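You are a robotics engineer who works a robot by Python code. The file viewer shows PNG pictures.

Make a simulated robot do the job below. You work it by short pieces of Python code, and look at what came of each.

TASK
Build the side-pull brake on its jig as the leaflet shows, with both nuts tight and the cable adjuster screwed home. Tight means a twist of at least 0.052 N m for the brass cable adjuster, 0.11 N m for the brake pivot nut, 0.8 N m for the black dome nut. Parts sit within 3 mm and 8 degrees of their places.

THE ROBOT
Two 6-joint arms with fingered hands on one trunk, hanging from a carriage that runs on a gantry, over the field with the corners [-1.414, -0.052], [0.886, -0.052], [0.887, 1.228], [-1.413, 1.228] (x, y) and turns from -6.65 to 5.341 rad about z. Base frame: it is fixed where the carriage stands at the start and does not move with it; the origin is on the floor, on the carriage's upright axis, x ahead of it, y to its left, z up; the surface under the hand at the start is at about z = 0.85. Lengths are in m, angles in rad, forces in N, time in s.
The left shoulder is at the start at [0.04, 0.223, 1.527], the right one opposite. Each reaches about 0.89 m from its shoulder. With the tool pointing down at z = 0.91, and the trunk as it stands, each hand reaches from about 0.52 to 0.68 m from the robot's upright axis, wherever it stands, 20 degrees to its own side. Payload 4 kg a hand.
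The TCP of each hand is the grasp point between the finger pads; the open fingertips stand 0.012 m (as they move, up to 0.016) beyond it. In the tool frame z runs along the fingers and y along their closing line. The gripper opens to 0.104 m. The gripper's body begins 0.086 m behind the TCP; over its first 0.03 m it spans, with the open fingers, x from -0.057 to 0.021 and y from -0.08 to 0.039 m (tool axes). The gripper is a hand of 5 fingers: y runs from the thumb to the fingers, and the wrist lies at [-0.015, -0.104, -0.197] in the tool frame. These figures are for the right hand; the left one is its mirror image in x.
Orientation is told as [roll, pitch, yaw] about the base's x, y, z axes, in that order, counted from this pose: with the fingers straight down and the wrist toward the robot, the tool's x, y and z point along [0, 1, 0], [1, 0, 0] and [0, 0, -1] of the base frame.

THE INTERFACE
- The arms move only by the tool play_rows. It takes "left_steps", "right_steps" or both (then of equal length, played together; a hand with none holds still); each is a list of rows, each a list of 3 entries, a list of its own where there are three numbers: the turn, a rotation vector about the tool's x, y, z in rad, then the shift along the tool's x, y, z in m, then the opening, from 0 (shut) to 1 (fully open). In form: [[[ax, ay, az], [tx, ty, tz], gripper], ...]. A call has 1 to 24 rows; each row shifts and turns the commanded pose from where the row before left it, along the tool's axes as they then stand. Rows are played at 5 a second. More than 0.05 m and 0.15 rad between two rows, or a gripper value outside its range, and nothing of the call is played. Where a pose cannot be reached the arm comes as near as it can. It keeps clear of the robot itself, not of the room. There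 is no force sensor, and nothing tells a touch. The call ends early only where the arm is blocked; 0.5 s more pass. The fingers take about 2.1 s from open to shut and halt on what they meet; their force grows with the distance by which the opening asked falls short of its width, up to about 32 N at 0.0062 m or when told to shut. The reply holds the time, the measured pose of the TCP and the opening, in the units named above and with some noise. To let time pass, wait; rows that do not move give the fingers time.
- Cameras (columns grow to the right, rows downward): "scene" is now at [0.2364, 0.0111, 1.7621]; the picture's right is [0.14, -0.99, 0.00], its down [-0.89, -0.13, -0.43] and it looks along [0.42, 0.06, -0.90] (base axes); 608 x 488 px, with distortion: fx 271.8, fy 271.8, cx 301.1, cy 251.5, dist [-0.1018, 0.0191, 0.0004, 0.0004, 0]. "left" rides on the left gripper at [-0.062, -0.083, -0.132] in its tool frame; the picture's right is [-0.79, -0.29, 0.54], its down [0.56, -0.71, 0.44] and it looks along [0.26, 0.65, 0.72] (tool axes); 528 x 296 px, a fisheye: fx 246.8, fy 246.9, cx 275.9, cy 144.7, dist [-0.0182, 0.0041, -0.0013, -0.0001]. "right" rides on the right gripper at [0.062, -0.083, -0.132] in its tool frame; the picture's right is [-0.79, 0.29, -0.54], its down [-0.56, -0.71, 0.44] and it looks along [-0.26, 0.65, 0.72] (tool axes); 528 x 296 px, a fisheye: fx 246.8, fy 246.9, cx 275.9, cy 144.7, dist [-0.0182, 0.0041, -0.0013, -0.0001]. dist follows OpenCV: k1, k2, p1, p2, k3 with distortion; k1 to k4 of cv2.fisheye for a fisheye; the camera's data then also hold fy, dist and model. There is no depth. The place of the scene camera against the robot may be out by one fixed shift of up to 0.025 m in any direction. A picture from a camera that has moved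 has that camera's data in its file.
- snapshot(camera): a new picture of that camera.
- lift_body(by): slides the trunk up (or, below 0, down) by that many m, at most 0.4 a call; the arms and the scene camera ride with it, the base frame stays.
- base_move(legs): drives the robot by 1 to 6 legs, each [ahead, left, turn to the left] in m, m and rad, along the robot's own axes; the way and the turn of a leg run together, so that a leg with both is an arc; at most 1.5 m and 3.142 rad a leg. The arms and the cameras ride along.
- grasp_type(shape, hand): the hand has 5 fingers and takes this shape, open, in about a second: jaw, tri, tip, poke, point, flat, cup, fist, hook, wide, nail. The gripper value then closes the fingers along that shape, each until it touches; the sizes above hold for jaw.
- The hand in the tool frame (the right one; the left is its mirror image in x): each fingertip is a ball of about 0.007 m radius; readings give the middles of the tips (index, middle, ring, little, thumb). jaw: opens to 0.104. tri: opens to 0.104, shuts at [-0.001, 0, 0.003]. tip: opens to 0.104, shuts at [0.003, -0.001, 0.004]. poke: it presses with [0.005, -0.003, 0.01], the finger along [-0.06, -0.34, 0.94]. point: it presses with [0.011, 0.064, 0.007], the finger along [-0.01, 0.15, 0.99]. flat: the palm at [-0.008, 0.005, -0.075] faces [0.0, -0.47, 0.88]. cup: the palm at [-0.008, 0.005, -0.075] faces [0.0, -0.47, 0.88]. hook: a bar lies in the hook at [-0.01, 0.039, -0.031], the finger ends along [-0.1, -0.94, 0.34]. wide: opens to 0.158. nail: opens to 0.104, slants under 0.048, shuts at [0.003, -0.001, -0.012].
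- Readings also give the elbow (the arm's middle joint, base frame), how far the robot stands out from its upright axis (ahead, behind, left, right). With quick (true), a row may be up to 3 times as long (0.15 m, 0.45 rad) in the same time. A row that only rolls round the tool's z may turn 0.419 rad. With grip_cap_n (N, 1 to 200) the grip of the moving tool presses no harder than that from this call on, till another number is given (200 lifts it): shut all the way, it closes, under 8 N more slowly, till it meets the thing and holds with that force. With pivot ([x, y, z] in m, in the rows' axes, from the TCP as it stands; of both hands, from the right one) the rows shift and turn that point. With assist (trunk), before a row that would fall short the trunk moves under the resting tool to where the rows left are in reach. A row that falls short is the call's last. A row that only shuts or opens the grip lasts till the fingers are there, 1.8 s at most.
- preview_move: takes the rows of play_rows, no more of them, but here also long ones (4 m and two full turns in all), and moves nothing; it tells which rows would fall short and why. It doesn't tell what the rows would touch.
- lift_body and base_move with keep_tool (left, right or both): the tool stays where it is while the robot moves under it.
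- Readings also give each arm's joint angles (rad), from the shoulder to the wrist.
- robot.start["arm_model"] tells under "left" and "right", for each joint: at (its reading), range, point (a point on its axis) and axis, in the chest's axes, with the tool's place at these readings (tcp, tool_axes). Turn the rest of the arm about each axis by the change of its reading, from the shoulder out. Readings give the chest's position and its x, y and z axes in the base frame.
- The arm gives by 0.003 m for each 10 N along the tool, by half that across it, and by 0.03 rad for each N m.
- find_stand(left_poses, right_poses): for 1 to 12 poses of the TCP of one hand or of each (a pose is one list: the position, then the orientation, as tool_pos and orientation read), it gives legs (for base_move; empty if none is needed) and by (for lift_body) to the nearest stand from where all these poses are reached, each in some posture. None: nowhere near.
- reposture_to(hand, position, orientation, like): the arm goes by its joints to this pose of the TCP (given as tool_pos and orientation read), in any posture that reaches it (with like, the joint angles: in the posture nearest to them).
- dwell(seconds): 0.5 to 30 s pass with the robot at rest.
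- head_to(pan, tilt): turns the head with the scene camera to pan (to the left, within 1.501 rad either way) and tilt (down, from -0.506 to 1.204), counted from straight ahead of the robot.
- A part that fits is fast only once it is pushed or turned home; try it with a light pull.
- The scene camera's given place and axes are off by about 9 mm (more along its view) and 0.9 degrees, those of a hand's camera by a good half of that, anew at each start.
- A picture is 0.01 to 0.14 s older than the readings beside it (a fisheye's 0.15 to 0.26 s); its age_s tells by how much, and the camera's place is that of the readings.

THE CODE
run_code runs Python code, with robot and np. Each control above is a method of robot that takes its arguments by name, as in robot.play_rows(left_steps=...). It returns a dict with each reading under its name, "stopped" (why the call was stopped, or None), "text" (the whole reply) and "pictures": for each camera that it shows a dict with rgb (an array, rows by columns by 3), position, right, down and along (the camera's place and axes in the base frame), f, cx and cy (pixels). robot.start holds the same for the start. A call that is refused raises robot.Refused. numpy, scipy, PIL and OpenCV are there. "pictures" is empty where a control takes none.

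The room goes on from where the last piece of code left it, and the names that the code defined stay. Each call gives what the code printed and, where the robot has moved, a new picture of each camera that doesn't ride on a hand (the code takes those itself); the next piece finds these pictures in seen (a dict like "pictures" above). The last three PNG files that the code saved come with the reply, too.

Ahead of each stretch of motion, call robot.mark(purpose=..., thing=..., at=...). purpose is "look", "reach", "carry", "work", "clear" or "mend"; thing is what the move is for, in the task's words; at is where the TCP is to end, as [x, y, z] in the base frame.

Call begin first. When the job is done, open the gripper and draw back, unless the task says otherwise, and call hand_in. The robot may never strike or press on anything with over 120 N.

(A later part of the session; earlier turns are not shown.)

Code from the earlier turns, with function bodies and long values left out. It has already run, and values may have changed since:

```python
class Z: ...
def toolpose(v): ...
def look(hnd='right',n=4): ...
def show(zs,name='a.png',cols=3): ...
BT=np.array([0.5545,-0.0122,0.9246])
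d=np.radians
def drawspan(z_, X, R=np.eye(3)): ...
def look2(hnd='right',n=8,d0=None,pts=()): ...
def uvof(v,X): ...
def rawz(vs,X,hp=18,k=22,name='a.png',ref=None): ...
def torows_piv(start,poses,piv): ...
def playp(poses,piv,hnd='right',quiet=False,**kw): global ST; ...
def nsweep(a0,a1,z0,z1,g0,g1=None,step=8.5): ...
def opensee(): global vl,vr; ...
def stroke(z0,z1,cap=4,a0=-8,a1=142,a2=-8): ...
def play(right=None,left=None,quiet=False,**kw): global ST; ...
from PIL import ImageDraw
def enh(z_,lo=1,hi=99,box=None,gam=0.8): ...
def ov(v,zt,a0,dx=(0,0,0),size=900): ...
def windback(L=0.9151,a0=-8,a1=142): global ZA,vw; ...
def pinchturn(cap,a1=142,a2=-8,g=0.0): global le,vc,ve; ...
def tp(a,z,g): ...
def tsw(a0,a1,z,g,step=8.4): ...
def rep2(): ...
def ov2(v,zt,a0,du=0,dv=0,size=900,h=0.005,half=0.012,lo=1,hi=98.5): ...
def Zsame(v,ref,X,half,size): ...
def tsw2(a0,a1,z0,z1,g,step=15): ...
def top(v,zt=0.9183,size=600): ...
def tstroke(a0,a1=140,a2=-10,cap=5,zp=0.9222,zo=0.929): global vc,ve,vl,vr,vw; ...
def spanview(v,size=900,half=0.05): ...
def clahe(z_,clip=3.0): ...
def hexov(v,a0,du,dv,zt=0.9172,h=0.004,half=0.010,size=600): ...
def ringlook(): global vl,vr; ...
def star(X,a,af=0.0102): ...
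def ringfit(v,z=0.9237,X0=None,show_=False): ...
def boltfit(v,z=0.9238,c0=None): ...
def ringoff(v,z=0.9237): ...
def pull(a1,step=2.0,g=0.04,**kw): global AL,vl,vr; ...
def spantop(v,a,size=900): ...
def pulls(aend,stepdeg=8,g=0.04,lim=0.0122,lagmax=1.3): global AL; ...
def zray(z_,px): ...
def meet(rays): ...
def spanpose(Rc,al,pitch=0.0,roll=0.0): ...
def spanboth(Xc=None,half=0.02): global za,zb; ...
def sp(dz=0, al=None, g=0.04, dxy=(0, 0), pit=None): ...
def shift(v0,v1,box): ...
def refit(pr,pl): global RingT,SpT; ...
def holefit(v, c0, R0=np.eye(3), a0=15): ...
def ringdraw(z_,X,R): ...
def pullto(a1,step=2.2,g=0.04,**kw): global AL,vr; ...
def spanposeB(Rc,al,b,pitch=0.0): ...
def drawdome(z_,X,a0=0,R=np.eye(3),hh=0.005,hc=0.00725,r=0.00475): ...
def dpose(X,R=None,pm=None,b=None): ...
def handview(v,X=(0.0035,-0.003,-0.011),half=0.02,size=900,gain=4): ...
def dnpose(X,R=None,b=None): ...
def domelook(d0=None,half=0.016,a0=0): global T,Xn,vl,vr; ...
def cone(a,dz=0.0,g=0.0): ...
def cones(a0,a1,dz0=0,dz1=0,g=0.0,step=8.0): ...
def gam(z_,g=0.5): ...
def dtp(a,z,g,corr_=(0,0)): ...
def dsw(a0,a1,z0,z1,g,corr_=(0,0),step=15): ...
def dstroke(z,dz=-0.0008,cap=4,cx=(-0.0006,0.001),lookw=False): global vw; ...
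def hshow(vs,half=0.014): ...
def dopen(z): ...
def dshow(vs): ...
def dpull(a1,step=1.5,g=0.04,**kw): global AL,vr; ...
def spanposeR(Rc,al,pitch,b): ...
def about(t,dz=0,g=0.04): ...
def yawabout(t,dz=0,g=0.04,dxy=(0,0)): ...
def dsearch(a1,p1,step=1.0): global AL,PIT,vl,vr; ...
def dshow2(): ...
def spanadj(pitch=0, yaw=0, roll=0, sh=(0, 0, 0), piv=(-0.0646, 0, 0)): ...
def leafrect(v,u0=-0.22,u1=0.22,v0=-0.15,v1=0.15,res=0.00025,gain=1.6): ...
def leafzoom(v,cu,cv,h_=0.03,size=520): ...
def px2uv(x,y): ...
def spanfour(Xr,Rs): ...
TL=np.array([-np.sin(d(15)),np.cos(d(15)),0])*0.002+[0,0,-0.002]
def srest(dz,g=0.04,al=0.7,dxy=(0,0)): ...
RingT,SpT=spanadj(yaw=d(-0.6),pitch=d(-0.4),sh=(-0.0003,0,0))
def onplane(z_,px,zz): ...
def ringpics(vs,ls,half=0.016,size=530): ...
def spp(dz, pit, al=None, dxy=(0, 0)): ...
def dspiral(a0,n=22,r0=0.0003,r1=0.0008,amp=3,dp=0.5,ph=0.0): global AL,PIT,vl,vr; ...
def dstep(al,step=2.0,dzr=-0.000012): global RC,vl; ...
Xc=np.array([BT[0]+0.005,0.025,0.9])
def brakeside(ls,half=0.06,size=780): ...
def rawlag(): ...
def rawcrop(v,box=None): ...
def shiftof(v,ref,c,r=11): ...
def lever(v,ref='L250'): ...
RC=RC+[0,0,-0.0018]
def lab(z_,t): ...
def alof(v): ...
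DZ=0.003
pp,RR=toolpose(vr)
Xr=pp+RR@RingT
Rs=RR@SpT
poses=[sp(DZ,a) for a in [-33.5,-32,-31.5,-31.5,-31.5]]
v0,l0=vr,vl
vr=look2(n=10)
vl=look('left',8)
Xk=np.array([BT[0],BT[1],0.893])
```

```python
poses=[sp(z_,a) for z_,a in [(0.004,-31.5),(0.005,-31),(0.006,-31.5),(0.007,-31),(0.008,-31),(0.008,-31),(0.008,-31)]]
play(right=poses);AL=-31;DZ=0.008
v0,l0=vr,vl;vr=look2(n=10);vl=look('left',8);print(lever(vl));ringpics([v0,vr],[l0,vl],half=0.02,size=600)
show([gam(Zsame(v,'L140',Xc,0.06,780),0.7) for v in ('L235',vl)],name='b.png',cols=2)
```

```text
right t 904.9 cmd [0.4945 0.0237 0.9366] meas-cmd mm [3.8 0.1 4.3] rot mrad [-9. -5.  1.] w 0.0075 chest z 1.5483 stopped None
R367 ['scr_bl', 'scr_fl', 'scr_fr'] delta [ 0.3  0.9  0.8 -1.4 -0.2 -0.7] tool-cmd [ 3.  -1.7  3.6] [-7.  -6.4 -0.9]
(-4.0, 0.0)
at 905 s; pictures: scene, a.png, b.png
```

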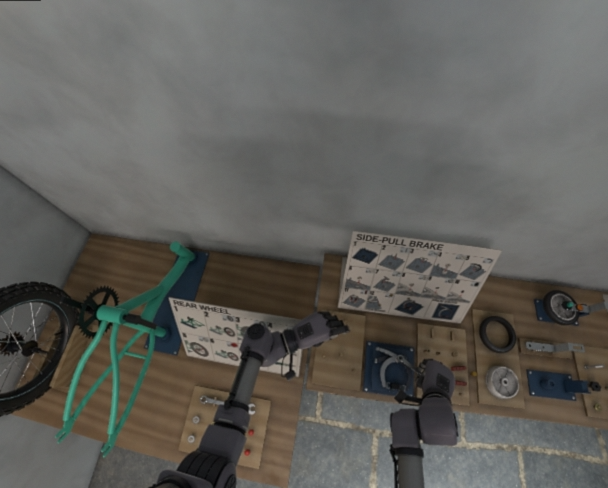

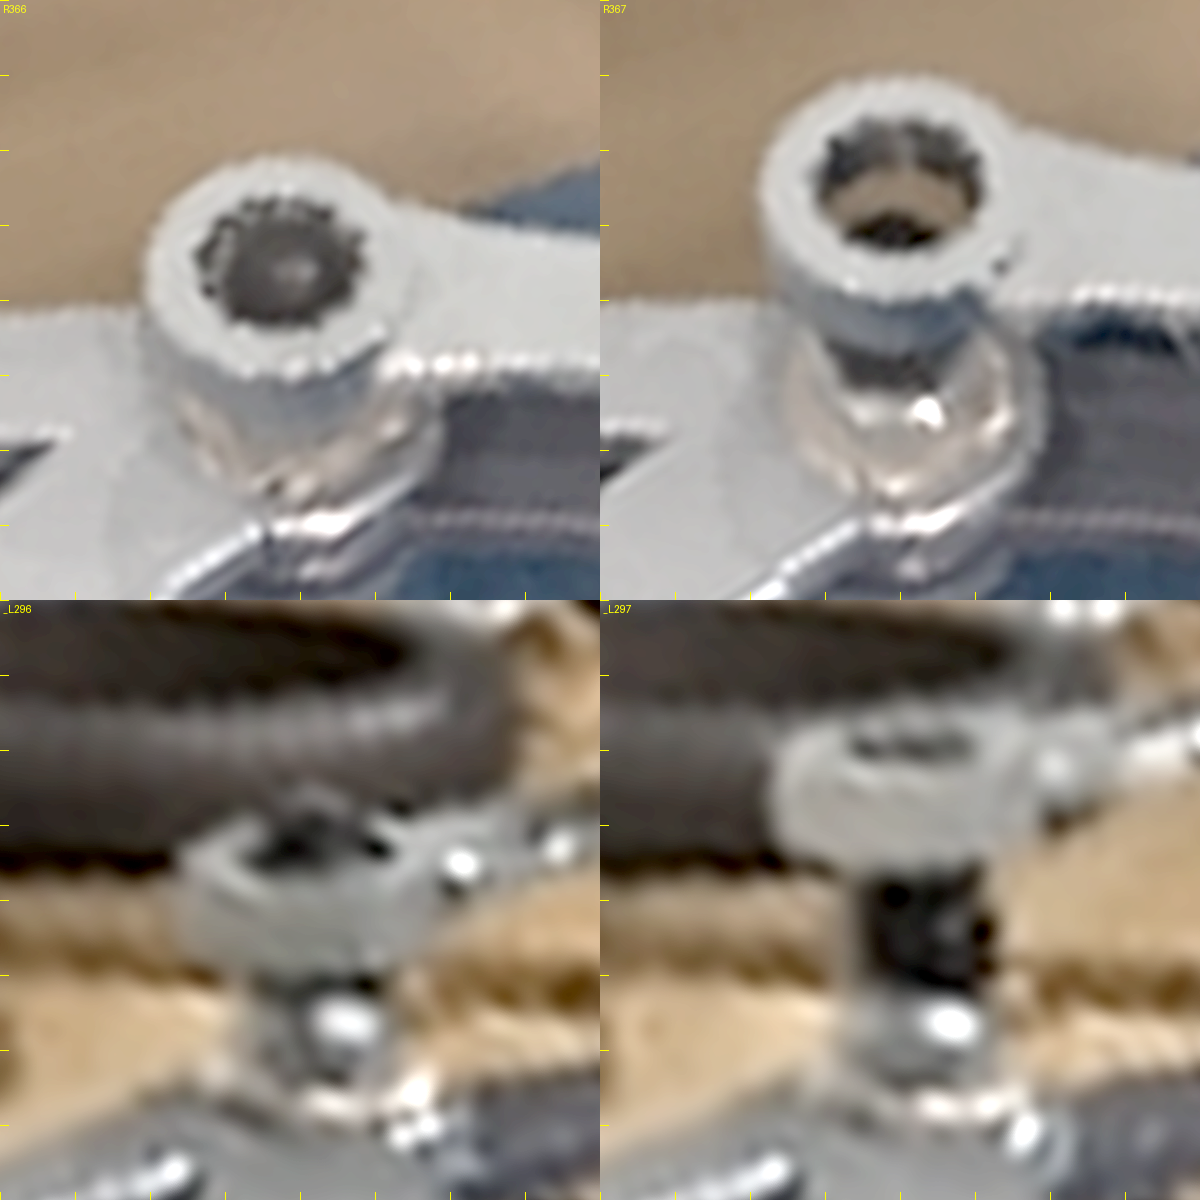

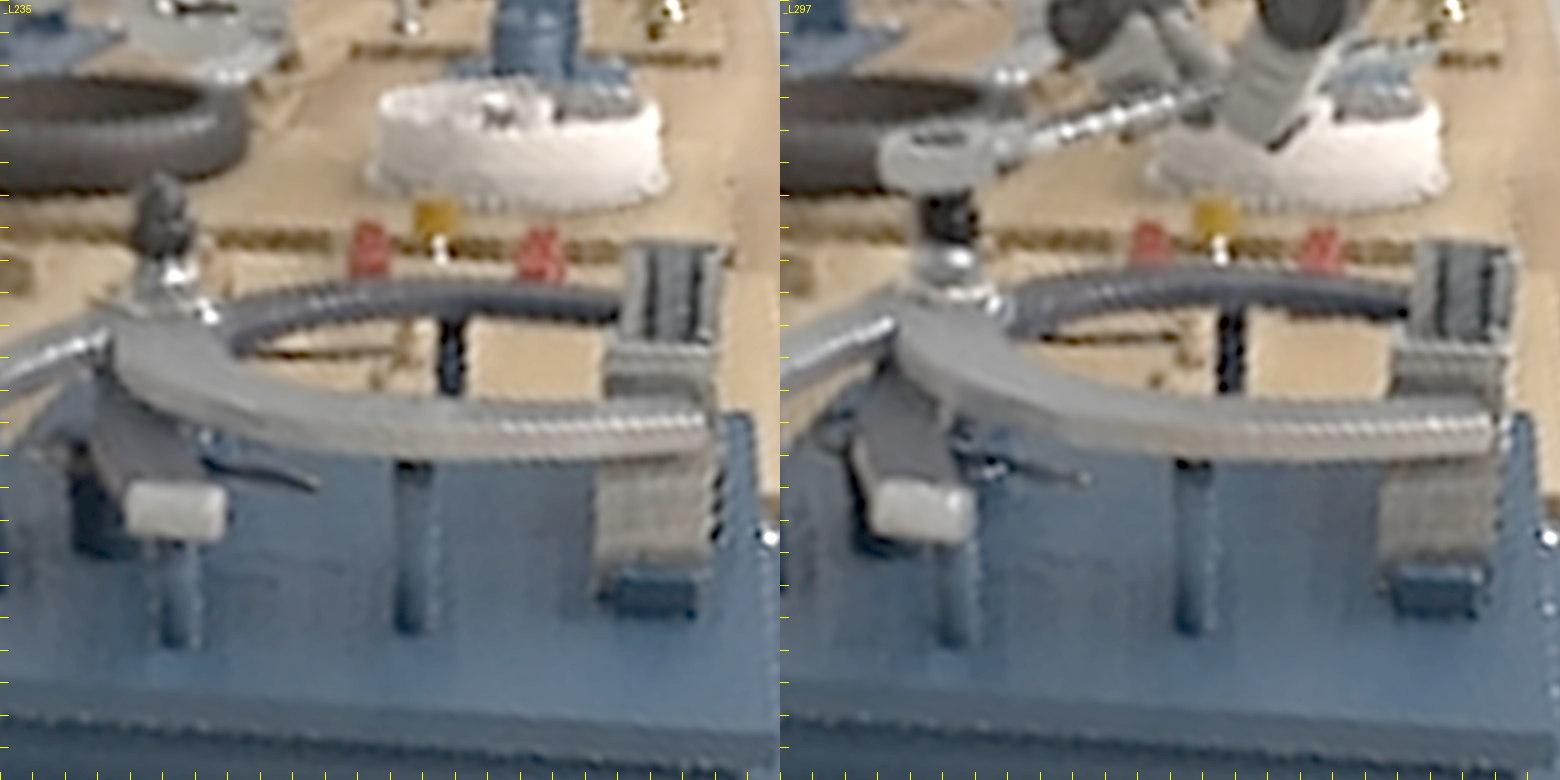

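```python
robot.mark(purpose='work',thing='spanner, fresh bite on the black dome nut',at=list(sp(0.018,29)[0]))
n=10;poses=[sp(0.008+0.012*min(1,(i+1)/6),-31+60*(i+1)/n) for i in range(n)]
play(right=poses+[poses[-1]]*2);AL=29;DZ=0.02
vr=look2(n=12);vl=look('left',10)
pp,RR=toolpose(vr);Xr=pp+RR@RingT;Rs=RR@SpT
show([gam(Z(vr,BT+[0,0,0.006],0.022,'side',900),0.6),enh(Zsame(vl,'L140',BT+[0,0,0.004],0.022,900),0.5,99.5)],cols=2)
show([drawspan(gam(Z(vr,Xr+Rs@[-0.03,0,0],0.045,'side',800),0.8),Xr,Rs),drawspan(gam(Z(vr,Xr,0.015,'side',800),0.8),Xr,Rs),drawspan(gam(Zsame(vl,'L140',Xr+Rs@[-0.03,0,0],0.045,800),0.8),Xr+TL,Rs),drawspan(gam(Zsame(vl,'L140',Xr,0.015,800),0.8),Xr+TL,Rs)],name='b.png',cols=2)
```

```text
right t 907.4 cmd [ 0.491  -0.0447  0.9477] meas-cmd mm [ 4.3 -0.4  4.2] rot mrad [-8. -2.  4.] w 0.0075 chest z 1.5483 stopped None
R368 ['scr_br', 'scr_fr'] delta [-0.   0.2 -0.2 -0.4 -0.2 -0.5] tool-cmd [ 4.1 -0.6  3.7] [-7.7 -2.2  4.8]
at 907 s; pictures: scene, a.png, b.png
```

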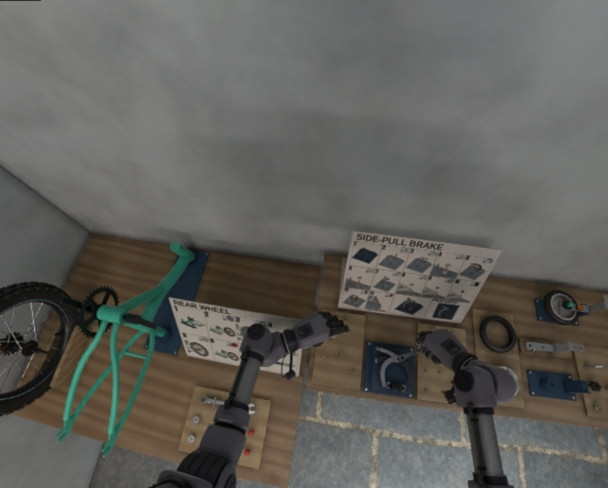

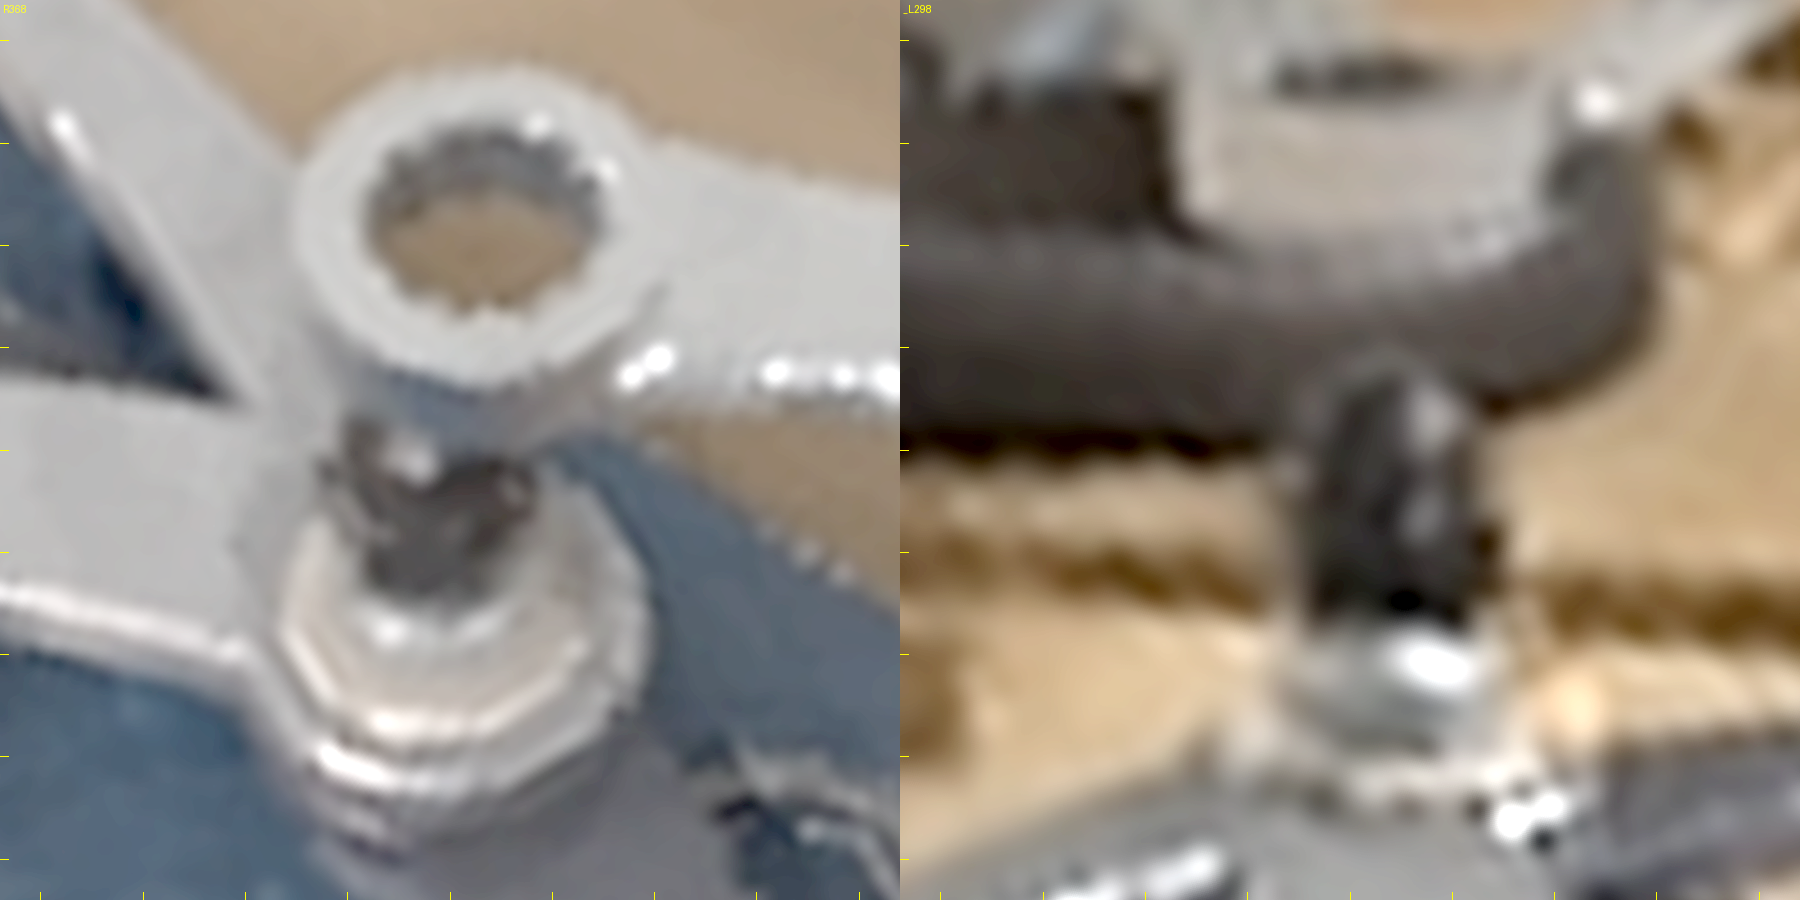

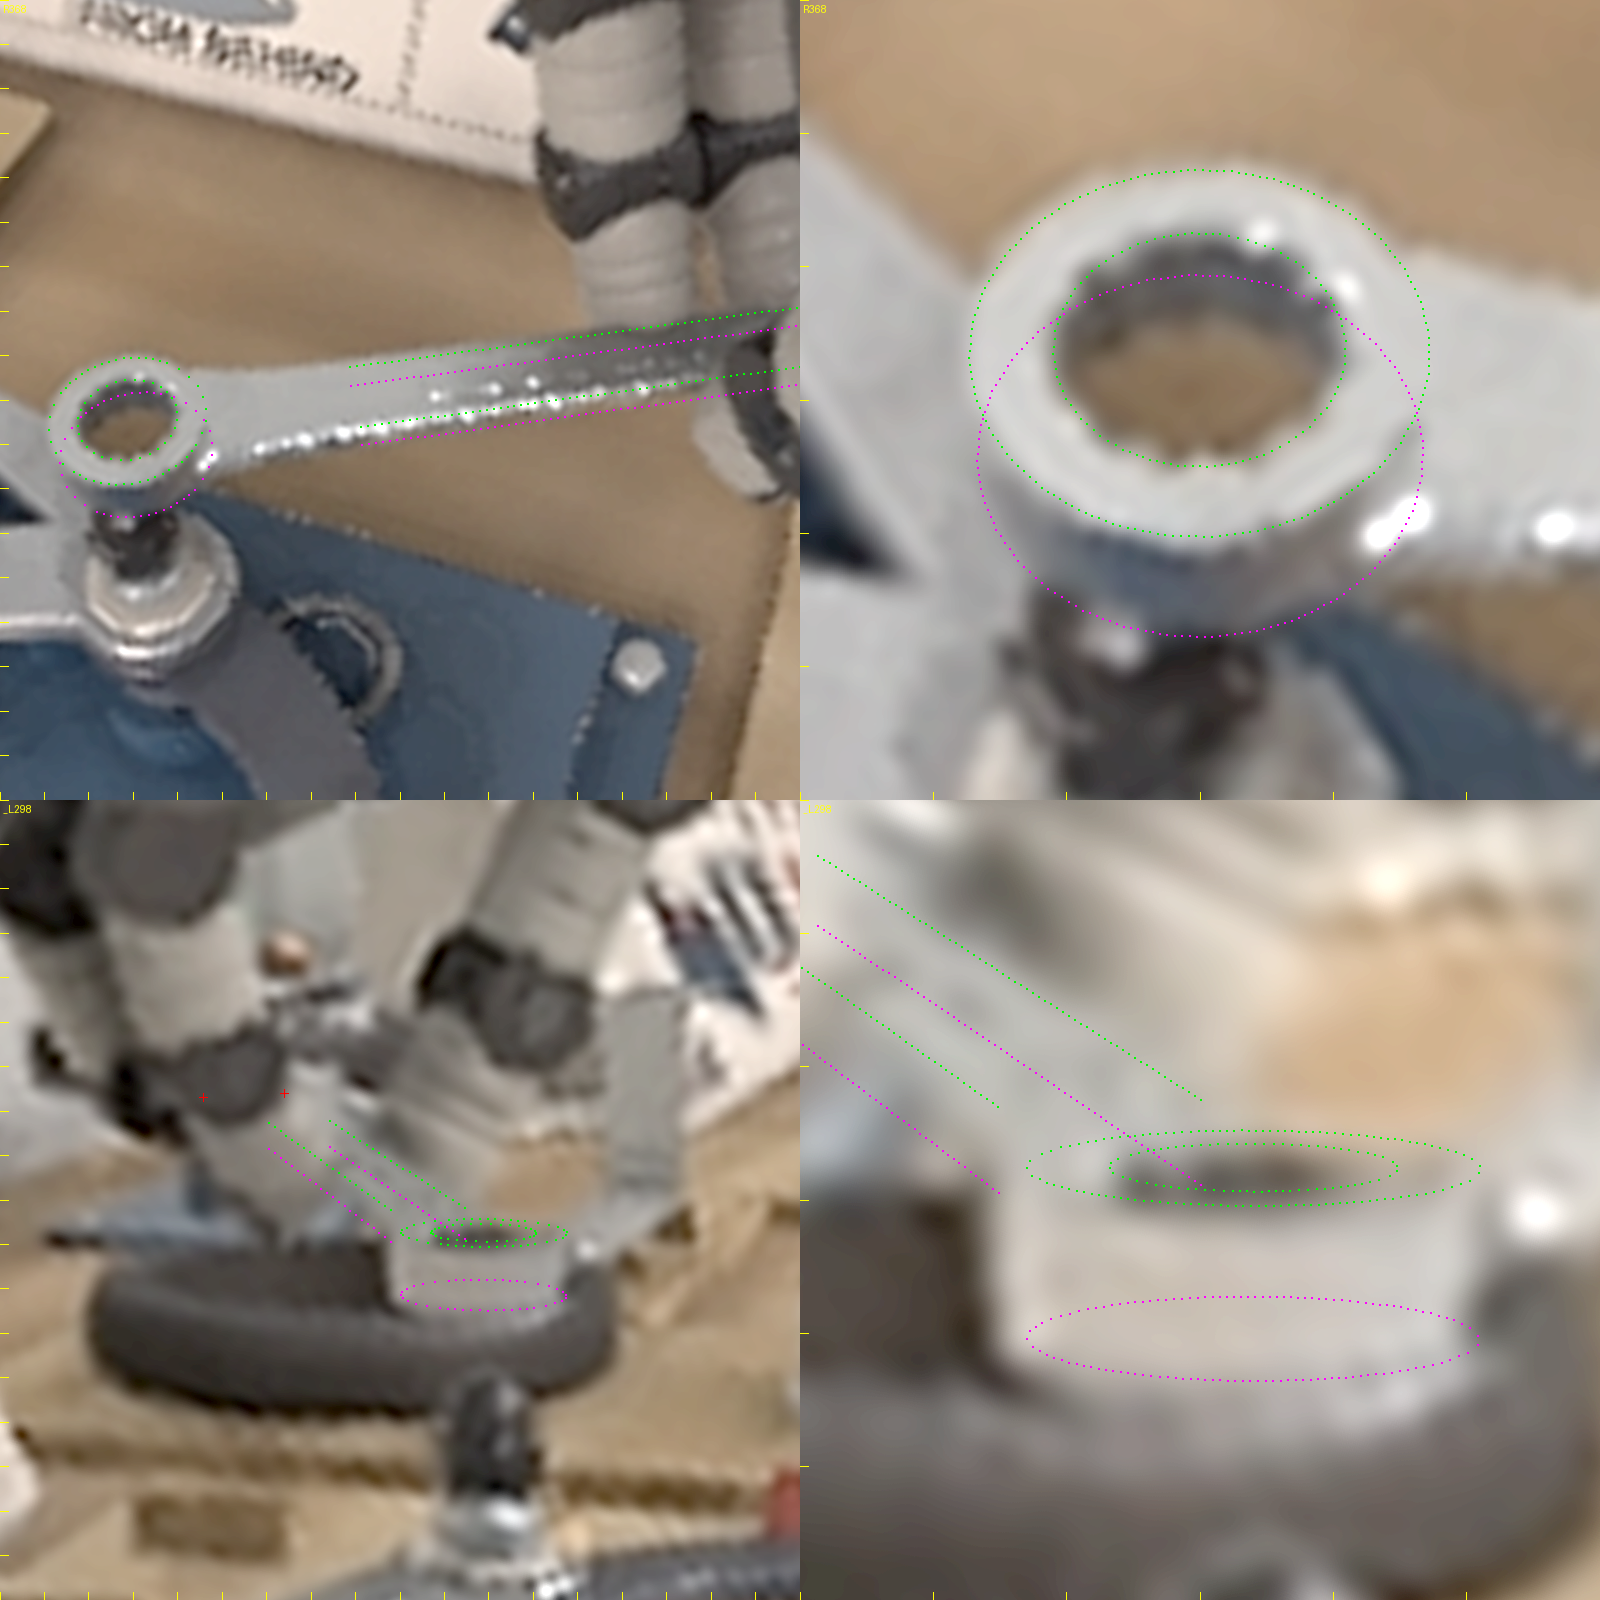

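```python
XB_=np.array([BT[0],BT[1],0.9221])
zs=[enh(Z(vr,XB_+[0,0,0.001],0.011,'side',480),0.5,99.5,gam=0.6)]
for a in (14,29,44,59):
    z_=enh(Z(vr,XB_+[0,0,0.001],0.011,'side',480),0.5,99.5,gam=0.6);z_.d=ImageDraw.Draw(z_.im);zs.append(lab(drawdome(z_,XB_,d(a-30)),str(a)))
zs.append(enh(Zsame('L235','L140',XB_+[0,0,-0.0023],0.013,480),0.5,99.5));zs.append(enh(Zsame(vl,'L140',XB_,0.013,480),0.5,99.5));zs.append(enh(Zsame('L297','L140',XB_,0.013,480),0.5,99.5))
show(zs,cols=4)
```

```text
at 907 s; pictures: a.png
```

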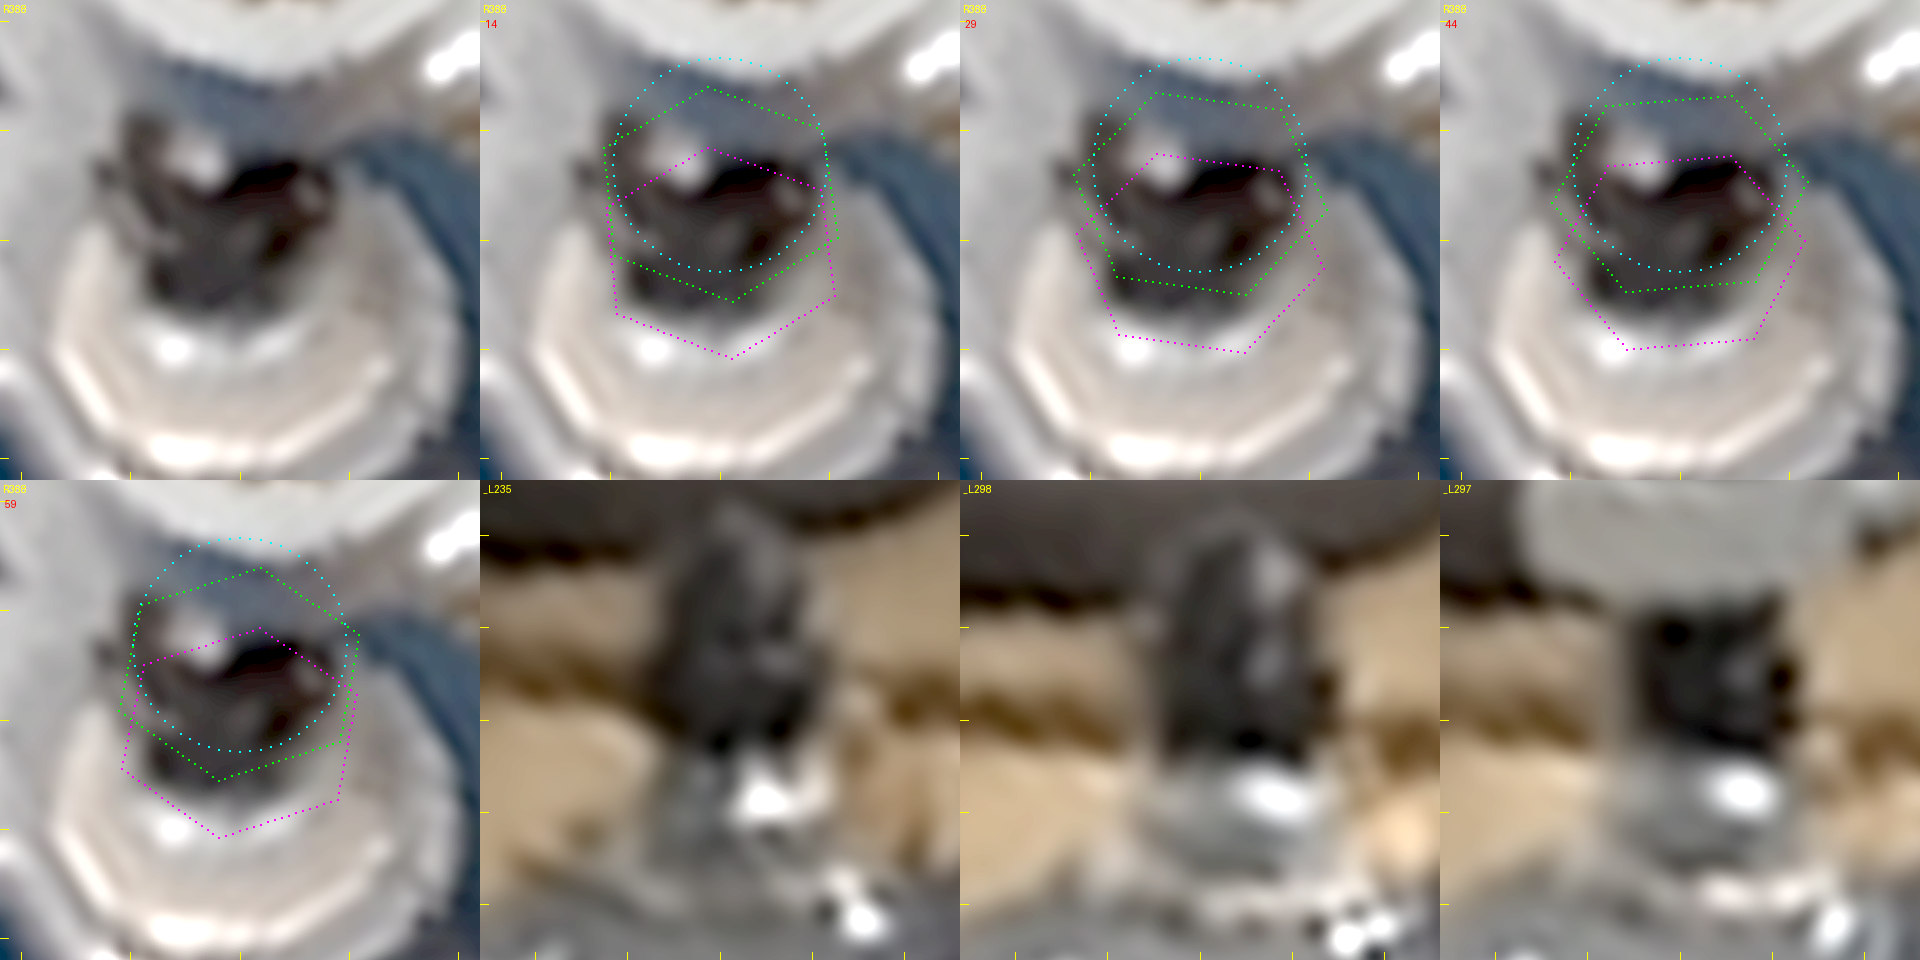

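```python
RC=RC+[0.0017,0.0017,0];AL=28
poses=[sp(z_) for z_ in (0.017,0.014,0.0115,0.0095,0.0085,0.0085,0.0085)]
play(right=poses);DZ=0.0085
v0,l0=vr,vl;vr=look2(n=10);vl=look('left',8);print(lever(vl));ringpics([v0,vr],[l0,vl],half=0.02,size=700)
```

```text
right t 908.9 cmd [ 0.4921 -0.0419  0.9362] meas-cmd mm [5.2 0.1 4.1] rot mrad [-8. -3.  4.] w 0.0075 chest z 1.5483 stopped None
R369 ['scr_br', 'scr_fl', 'scr_fr'] delta [ 0.2 -0.4 -0.7  0.6 -0.2 -0.4] tool-cmd [ 4.6 -0.1  3.1] [-7.1 -2.4  2.6]
(-4.1, -0.1)
at 909 s; pictures: scene, a.png
```

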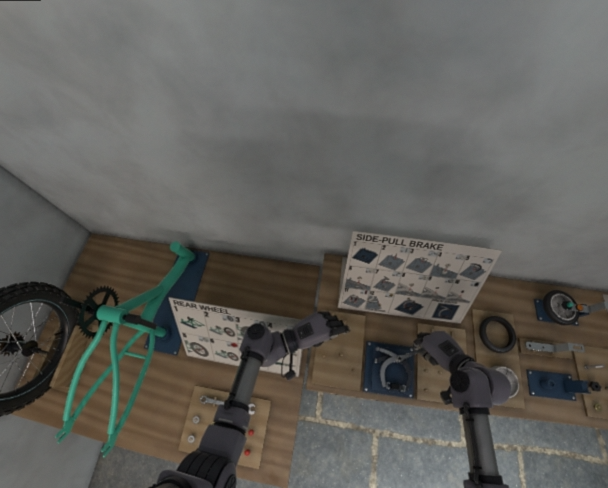

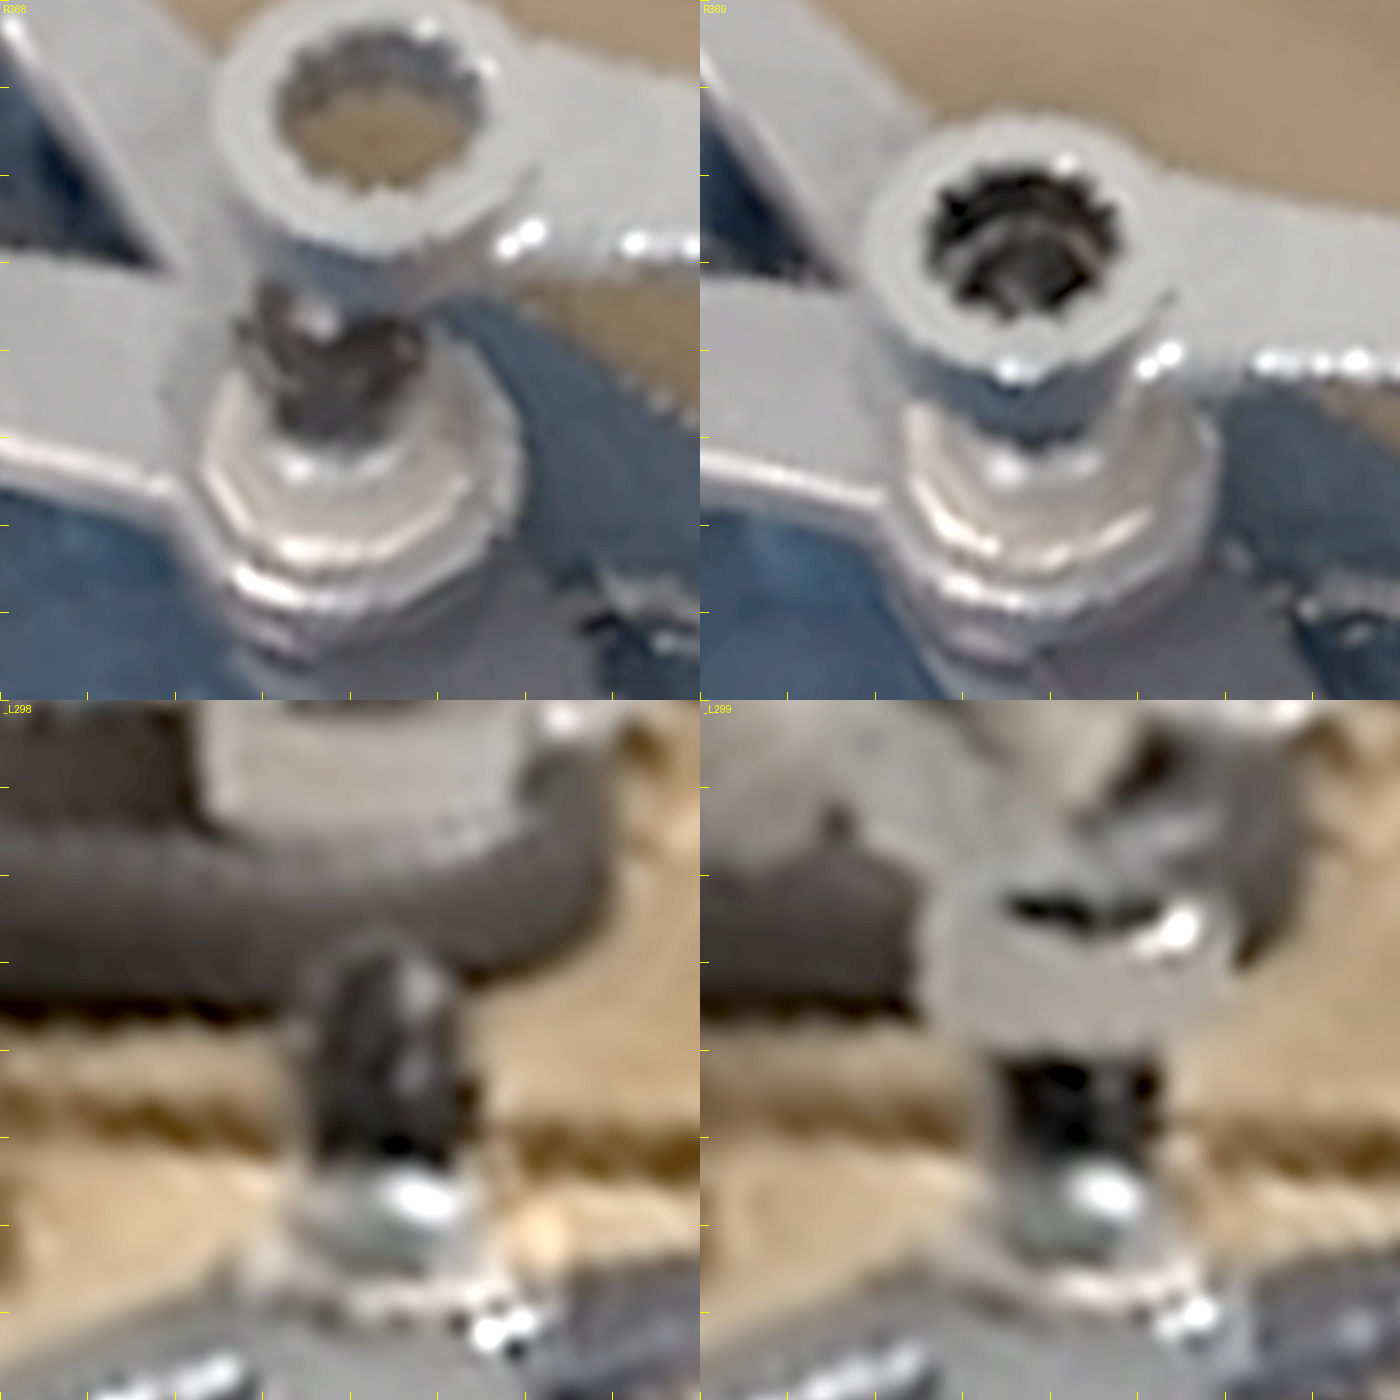

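```python
RC=RC+[-0.0004,-0.0001,0]
poses=[sp(z_,a) for z_,a in [(0.0075,28),(0.0065,27),(0.0055,29),(0.0045,27.5),(0.0035,28),(0.0025,28),(0.0015,28),(0.0015,28),(0.0015,28)]]
play(right=poses);DZ=0.0015
v0,l0=vr,vl;vr=look2(n=10);vl=look('left',8);print(lever(vl));ringpics([v0,vr],[l0,vl],half=0.02,size=700)
```

```text
right t 910.8 cmd [ 0.4917 -0.042   0.9292] meas-cmd mm [ 3.9 -1.9  5.5] rot mrad [-11.  -3.   2.] w 0.0075 chest z 1.5483 stopped None
R370 ['scr_br', 'scr_fr'] delta [ 0.2 -0.2  0.   0.4 -0.1 -1.1] tool-cmd [ 4.9 -0.6  4.6] [-9.  -2.8  0.9]
(-3.8, -0.1)
at 911 s; pictures: scene, a.png
```

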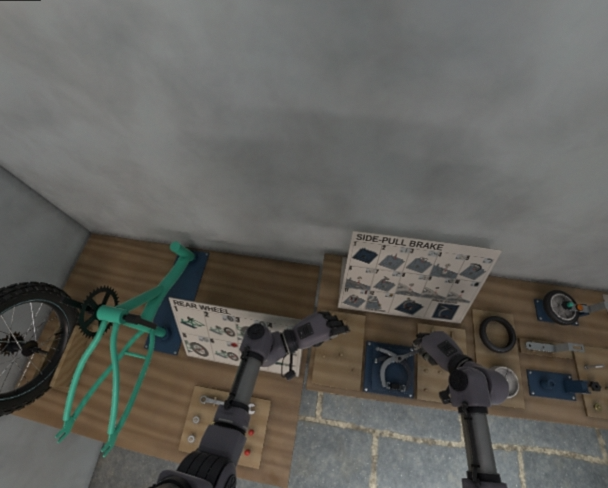

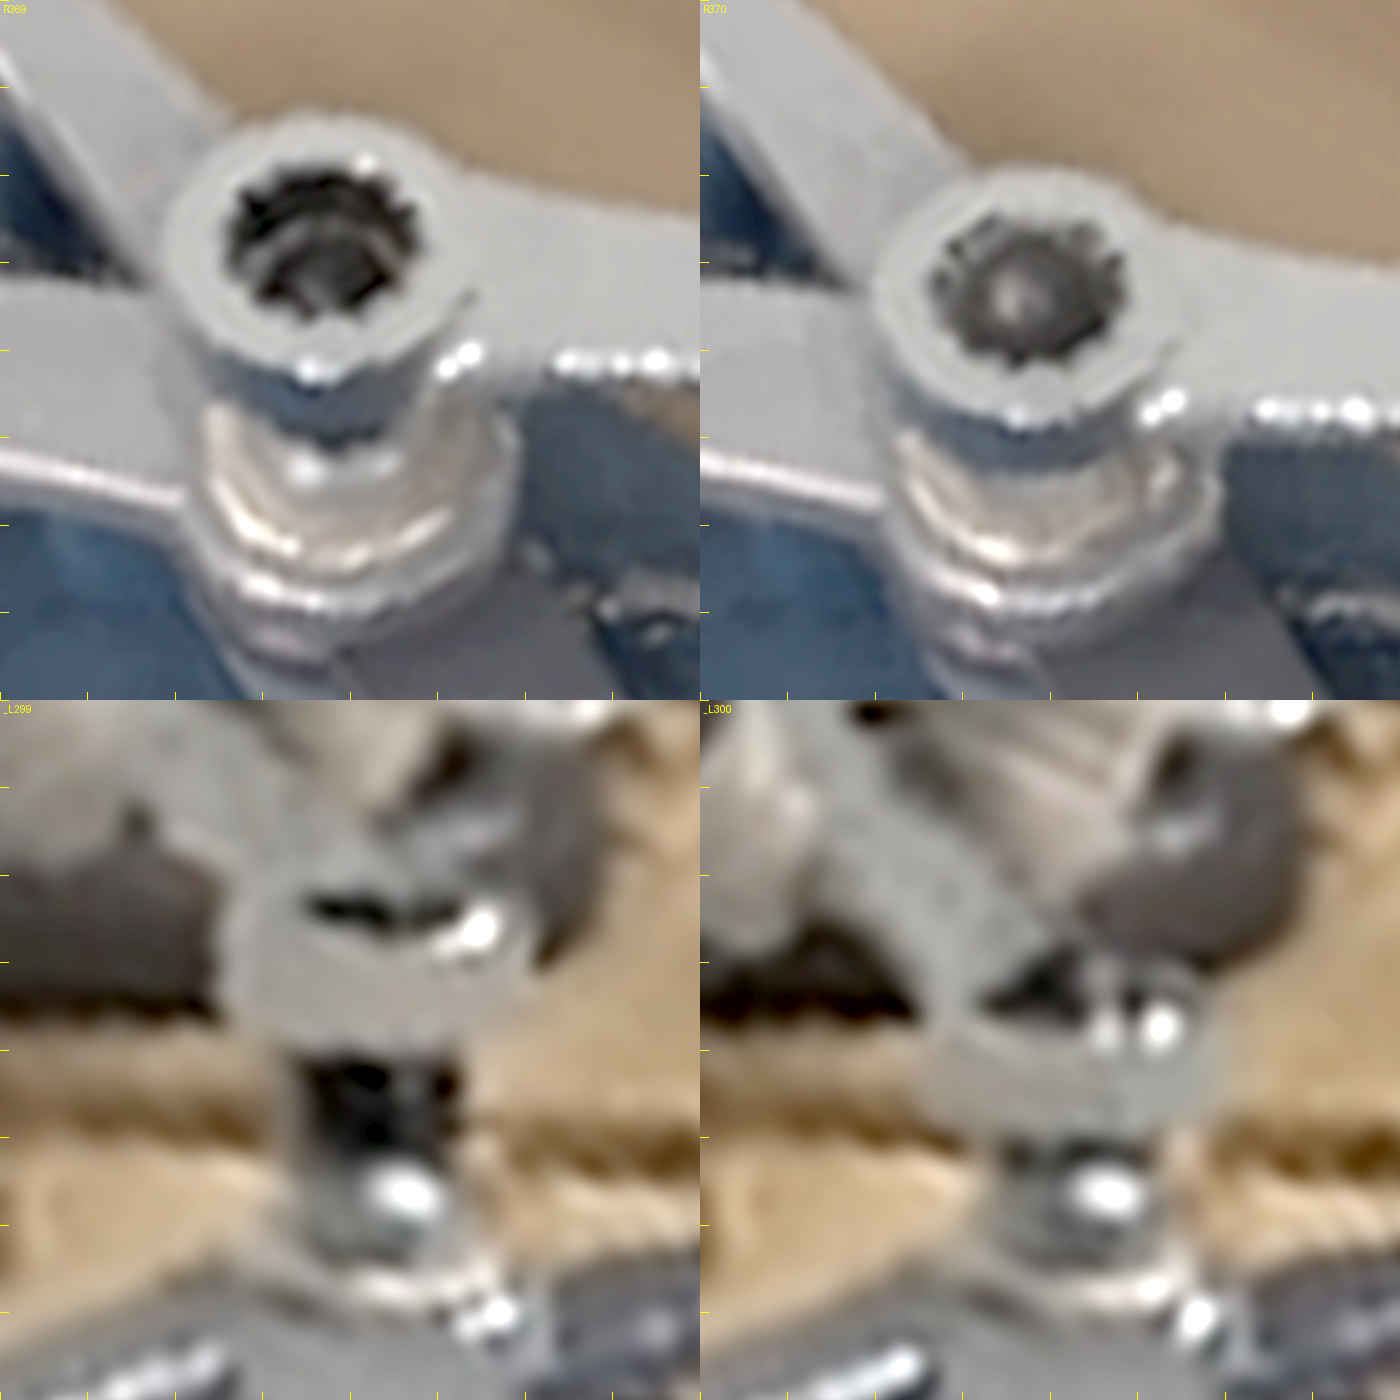

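```python
poses=[sp(z_,a,dxy=(x,y)) for z_,a,x,y in [(0.0005,28,0,0),(-0.0005,28,0,0),(-0.0015,28,0,0),(-0.0025,28,-0.0001,-0.0001),(-0.0035,28,-0.0002,-0.0002),(-0.0045,28,-0.0003,-0.0003),(-0.0045,28,-0.0003,-0.0003),(-0.0045,28,-0.0003,-0.0003)]]
play(right=poses);RC=RC+[-0.0003,-0.0003,0];DZ=-0.0045
v0,l0=vr,vl;vr=look2(n=10);vl=look('left',8);print(lever(vl));ringpics([v0,vr],[l0,vl],half=0.02,size=700)
show([gam(Zsame(v,'L140',Xc,0.06,780),0.7) for v in ('L235',vl)],name='b.png',cols=2)
```

```text
right t 912.5 cmd [ 0.4914 -0.0423  0.9232] meas-cmd mm [ 6.4 -1.2  5.2] rot mrad [-11.  -3.   2.] w 0.0071 chest z 1.5483 stopped None
R371 ['scr_br', 'scr_fr'] delta [-0.3 -0.   0.1  0.  -1.  -0.8] tool-cmd [ 5.1 -0.3  5.1] [-7.2 -2.7  0. ]
(-3.9, -0.1)
at 913 s; pictures: scene, a.png, b.png
```

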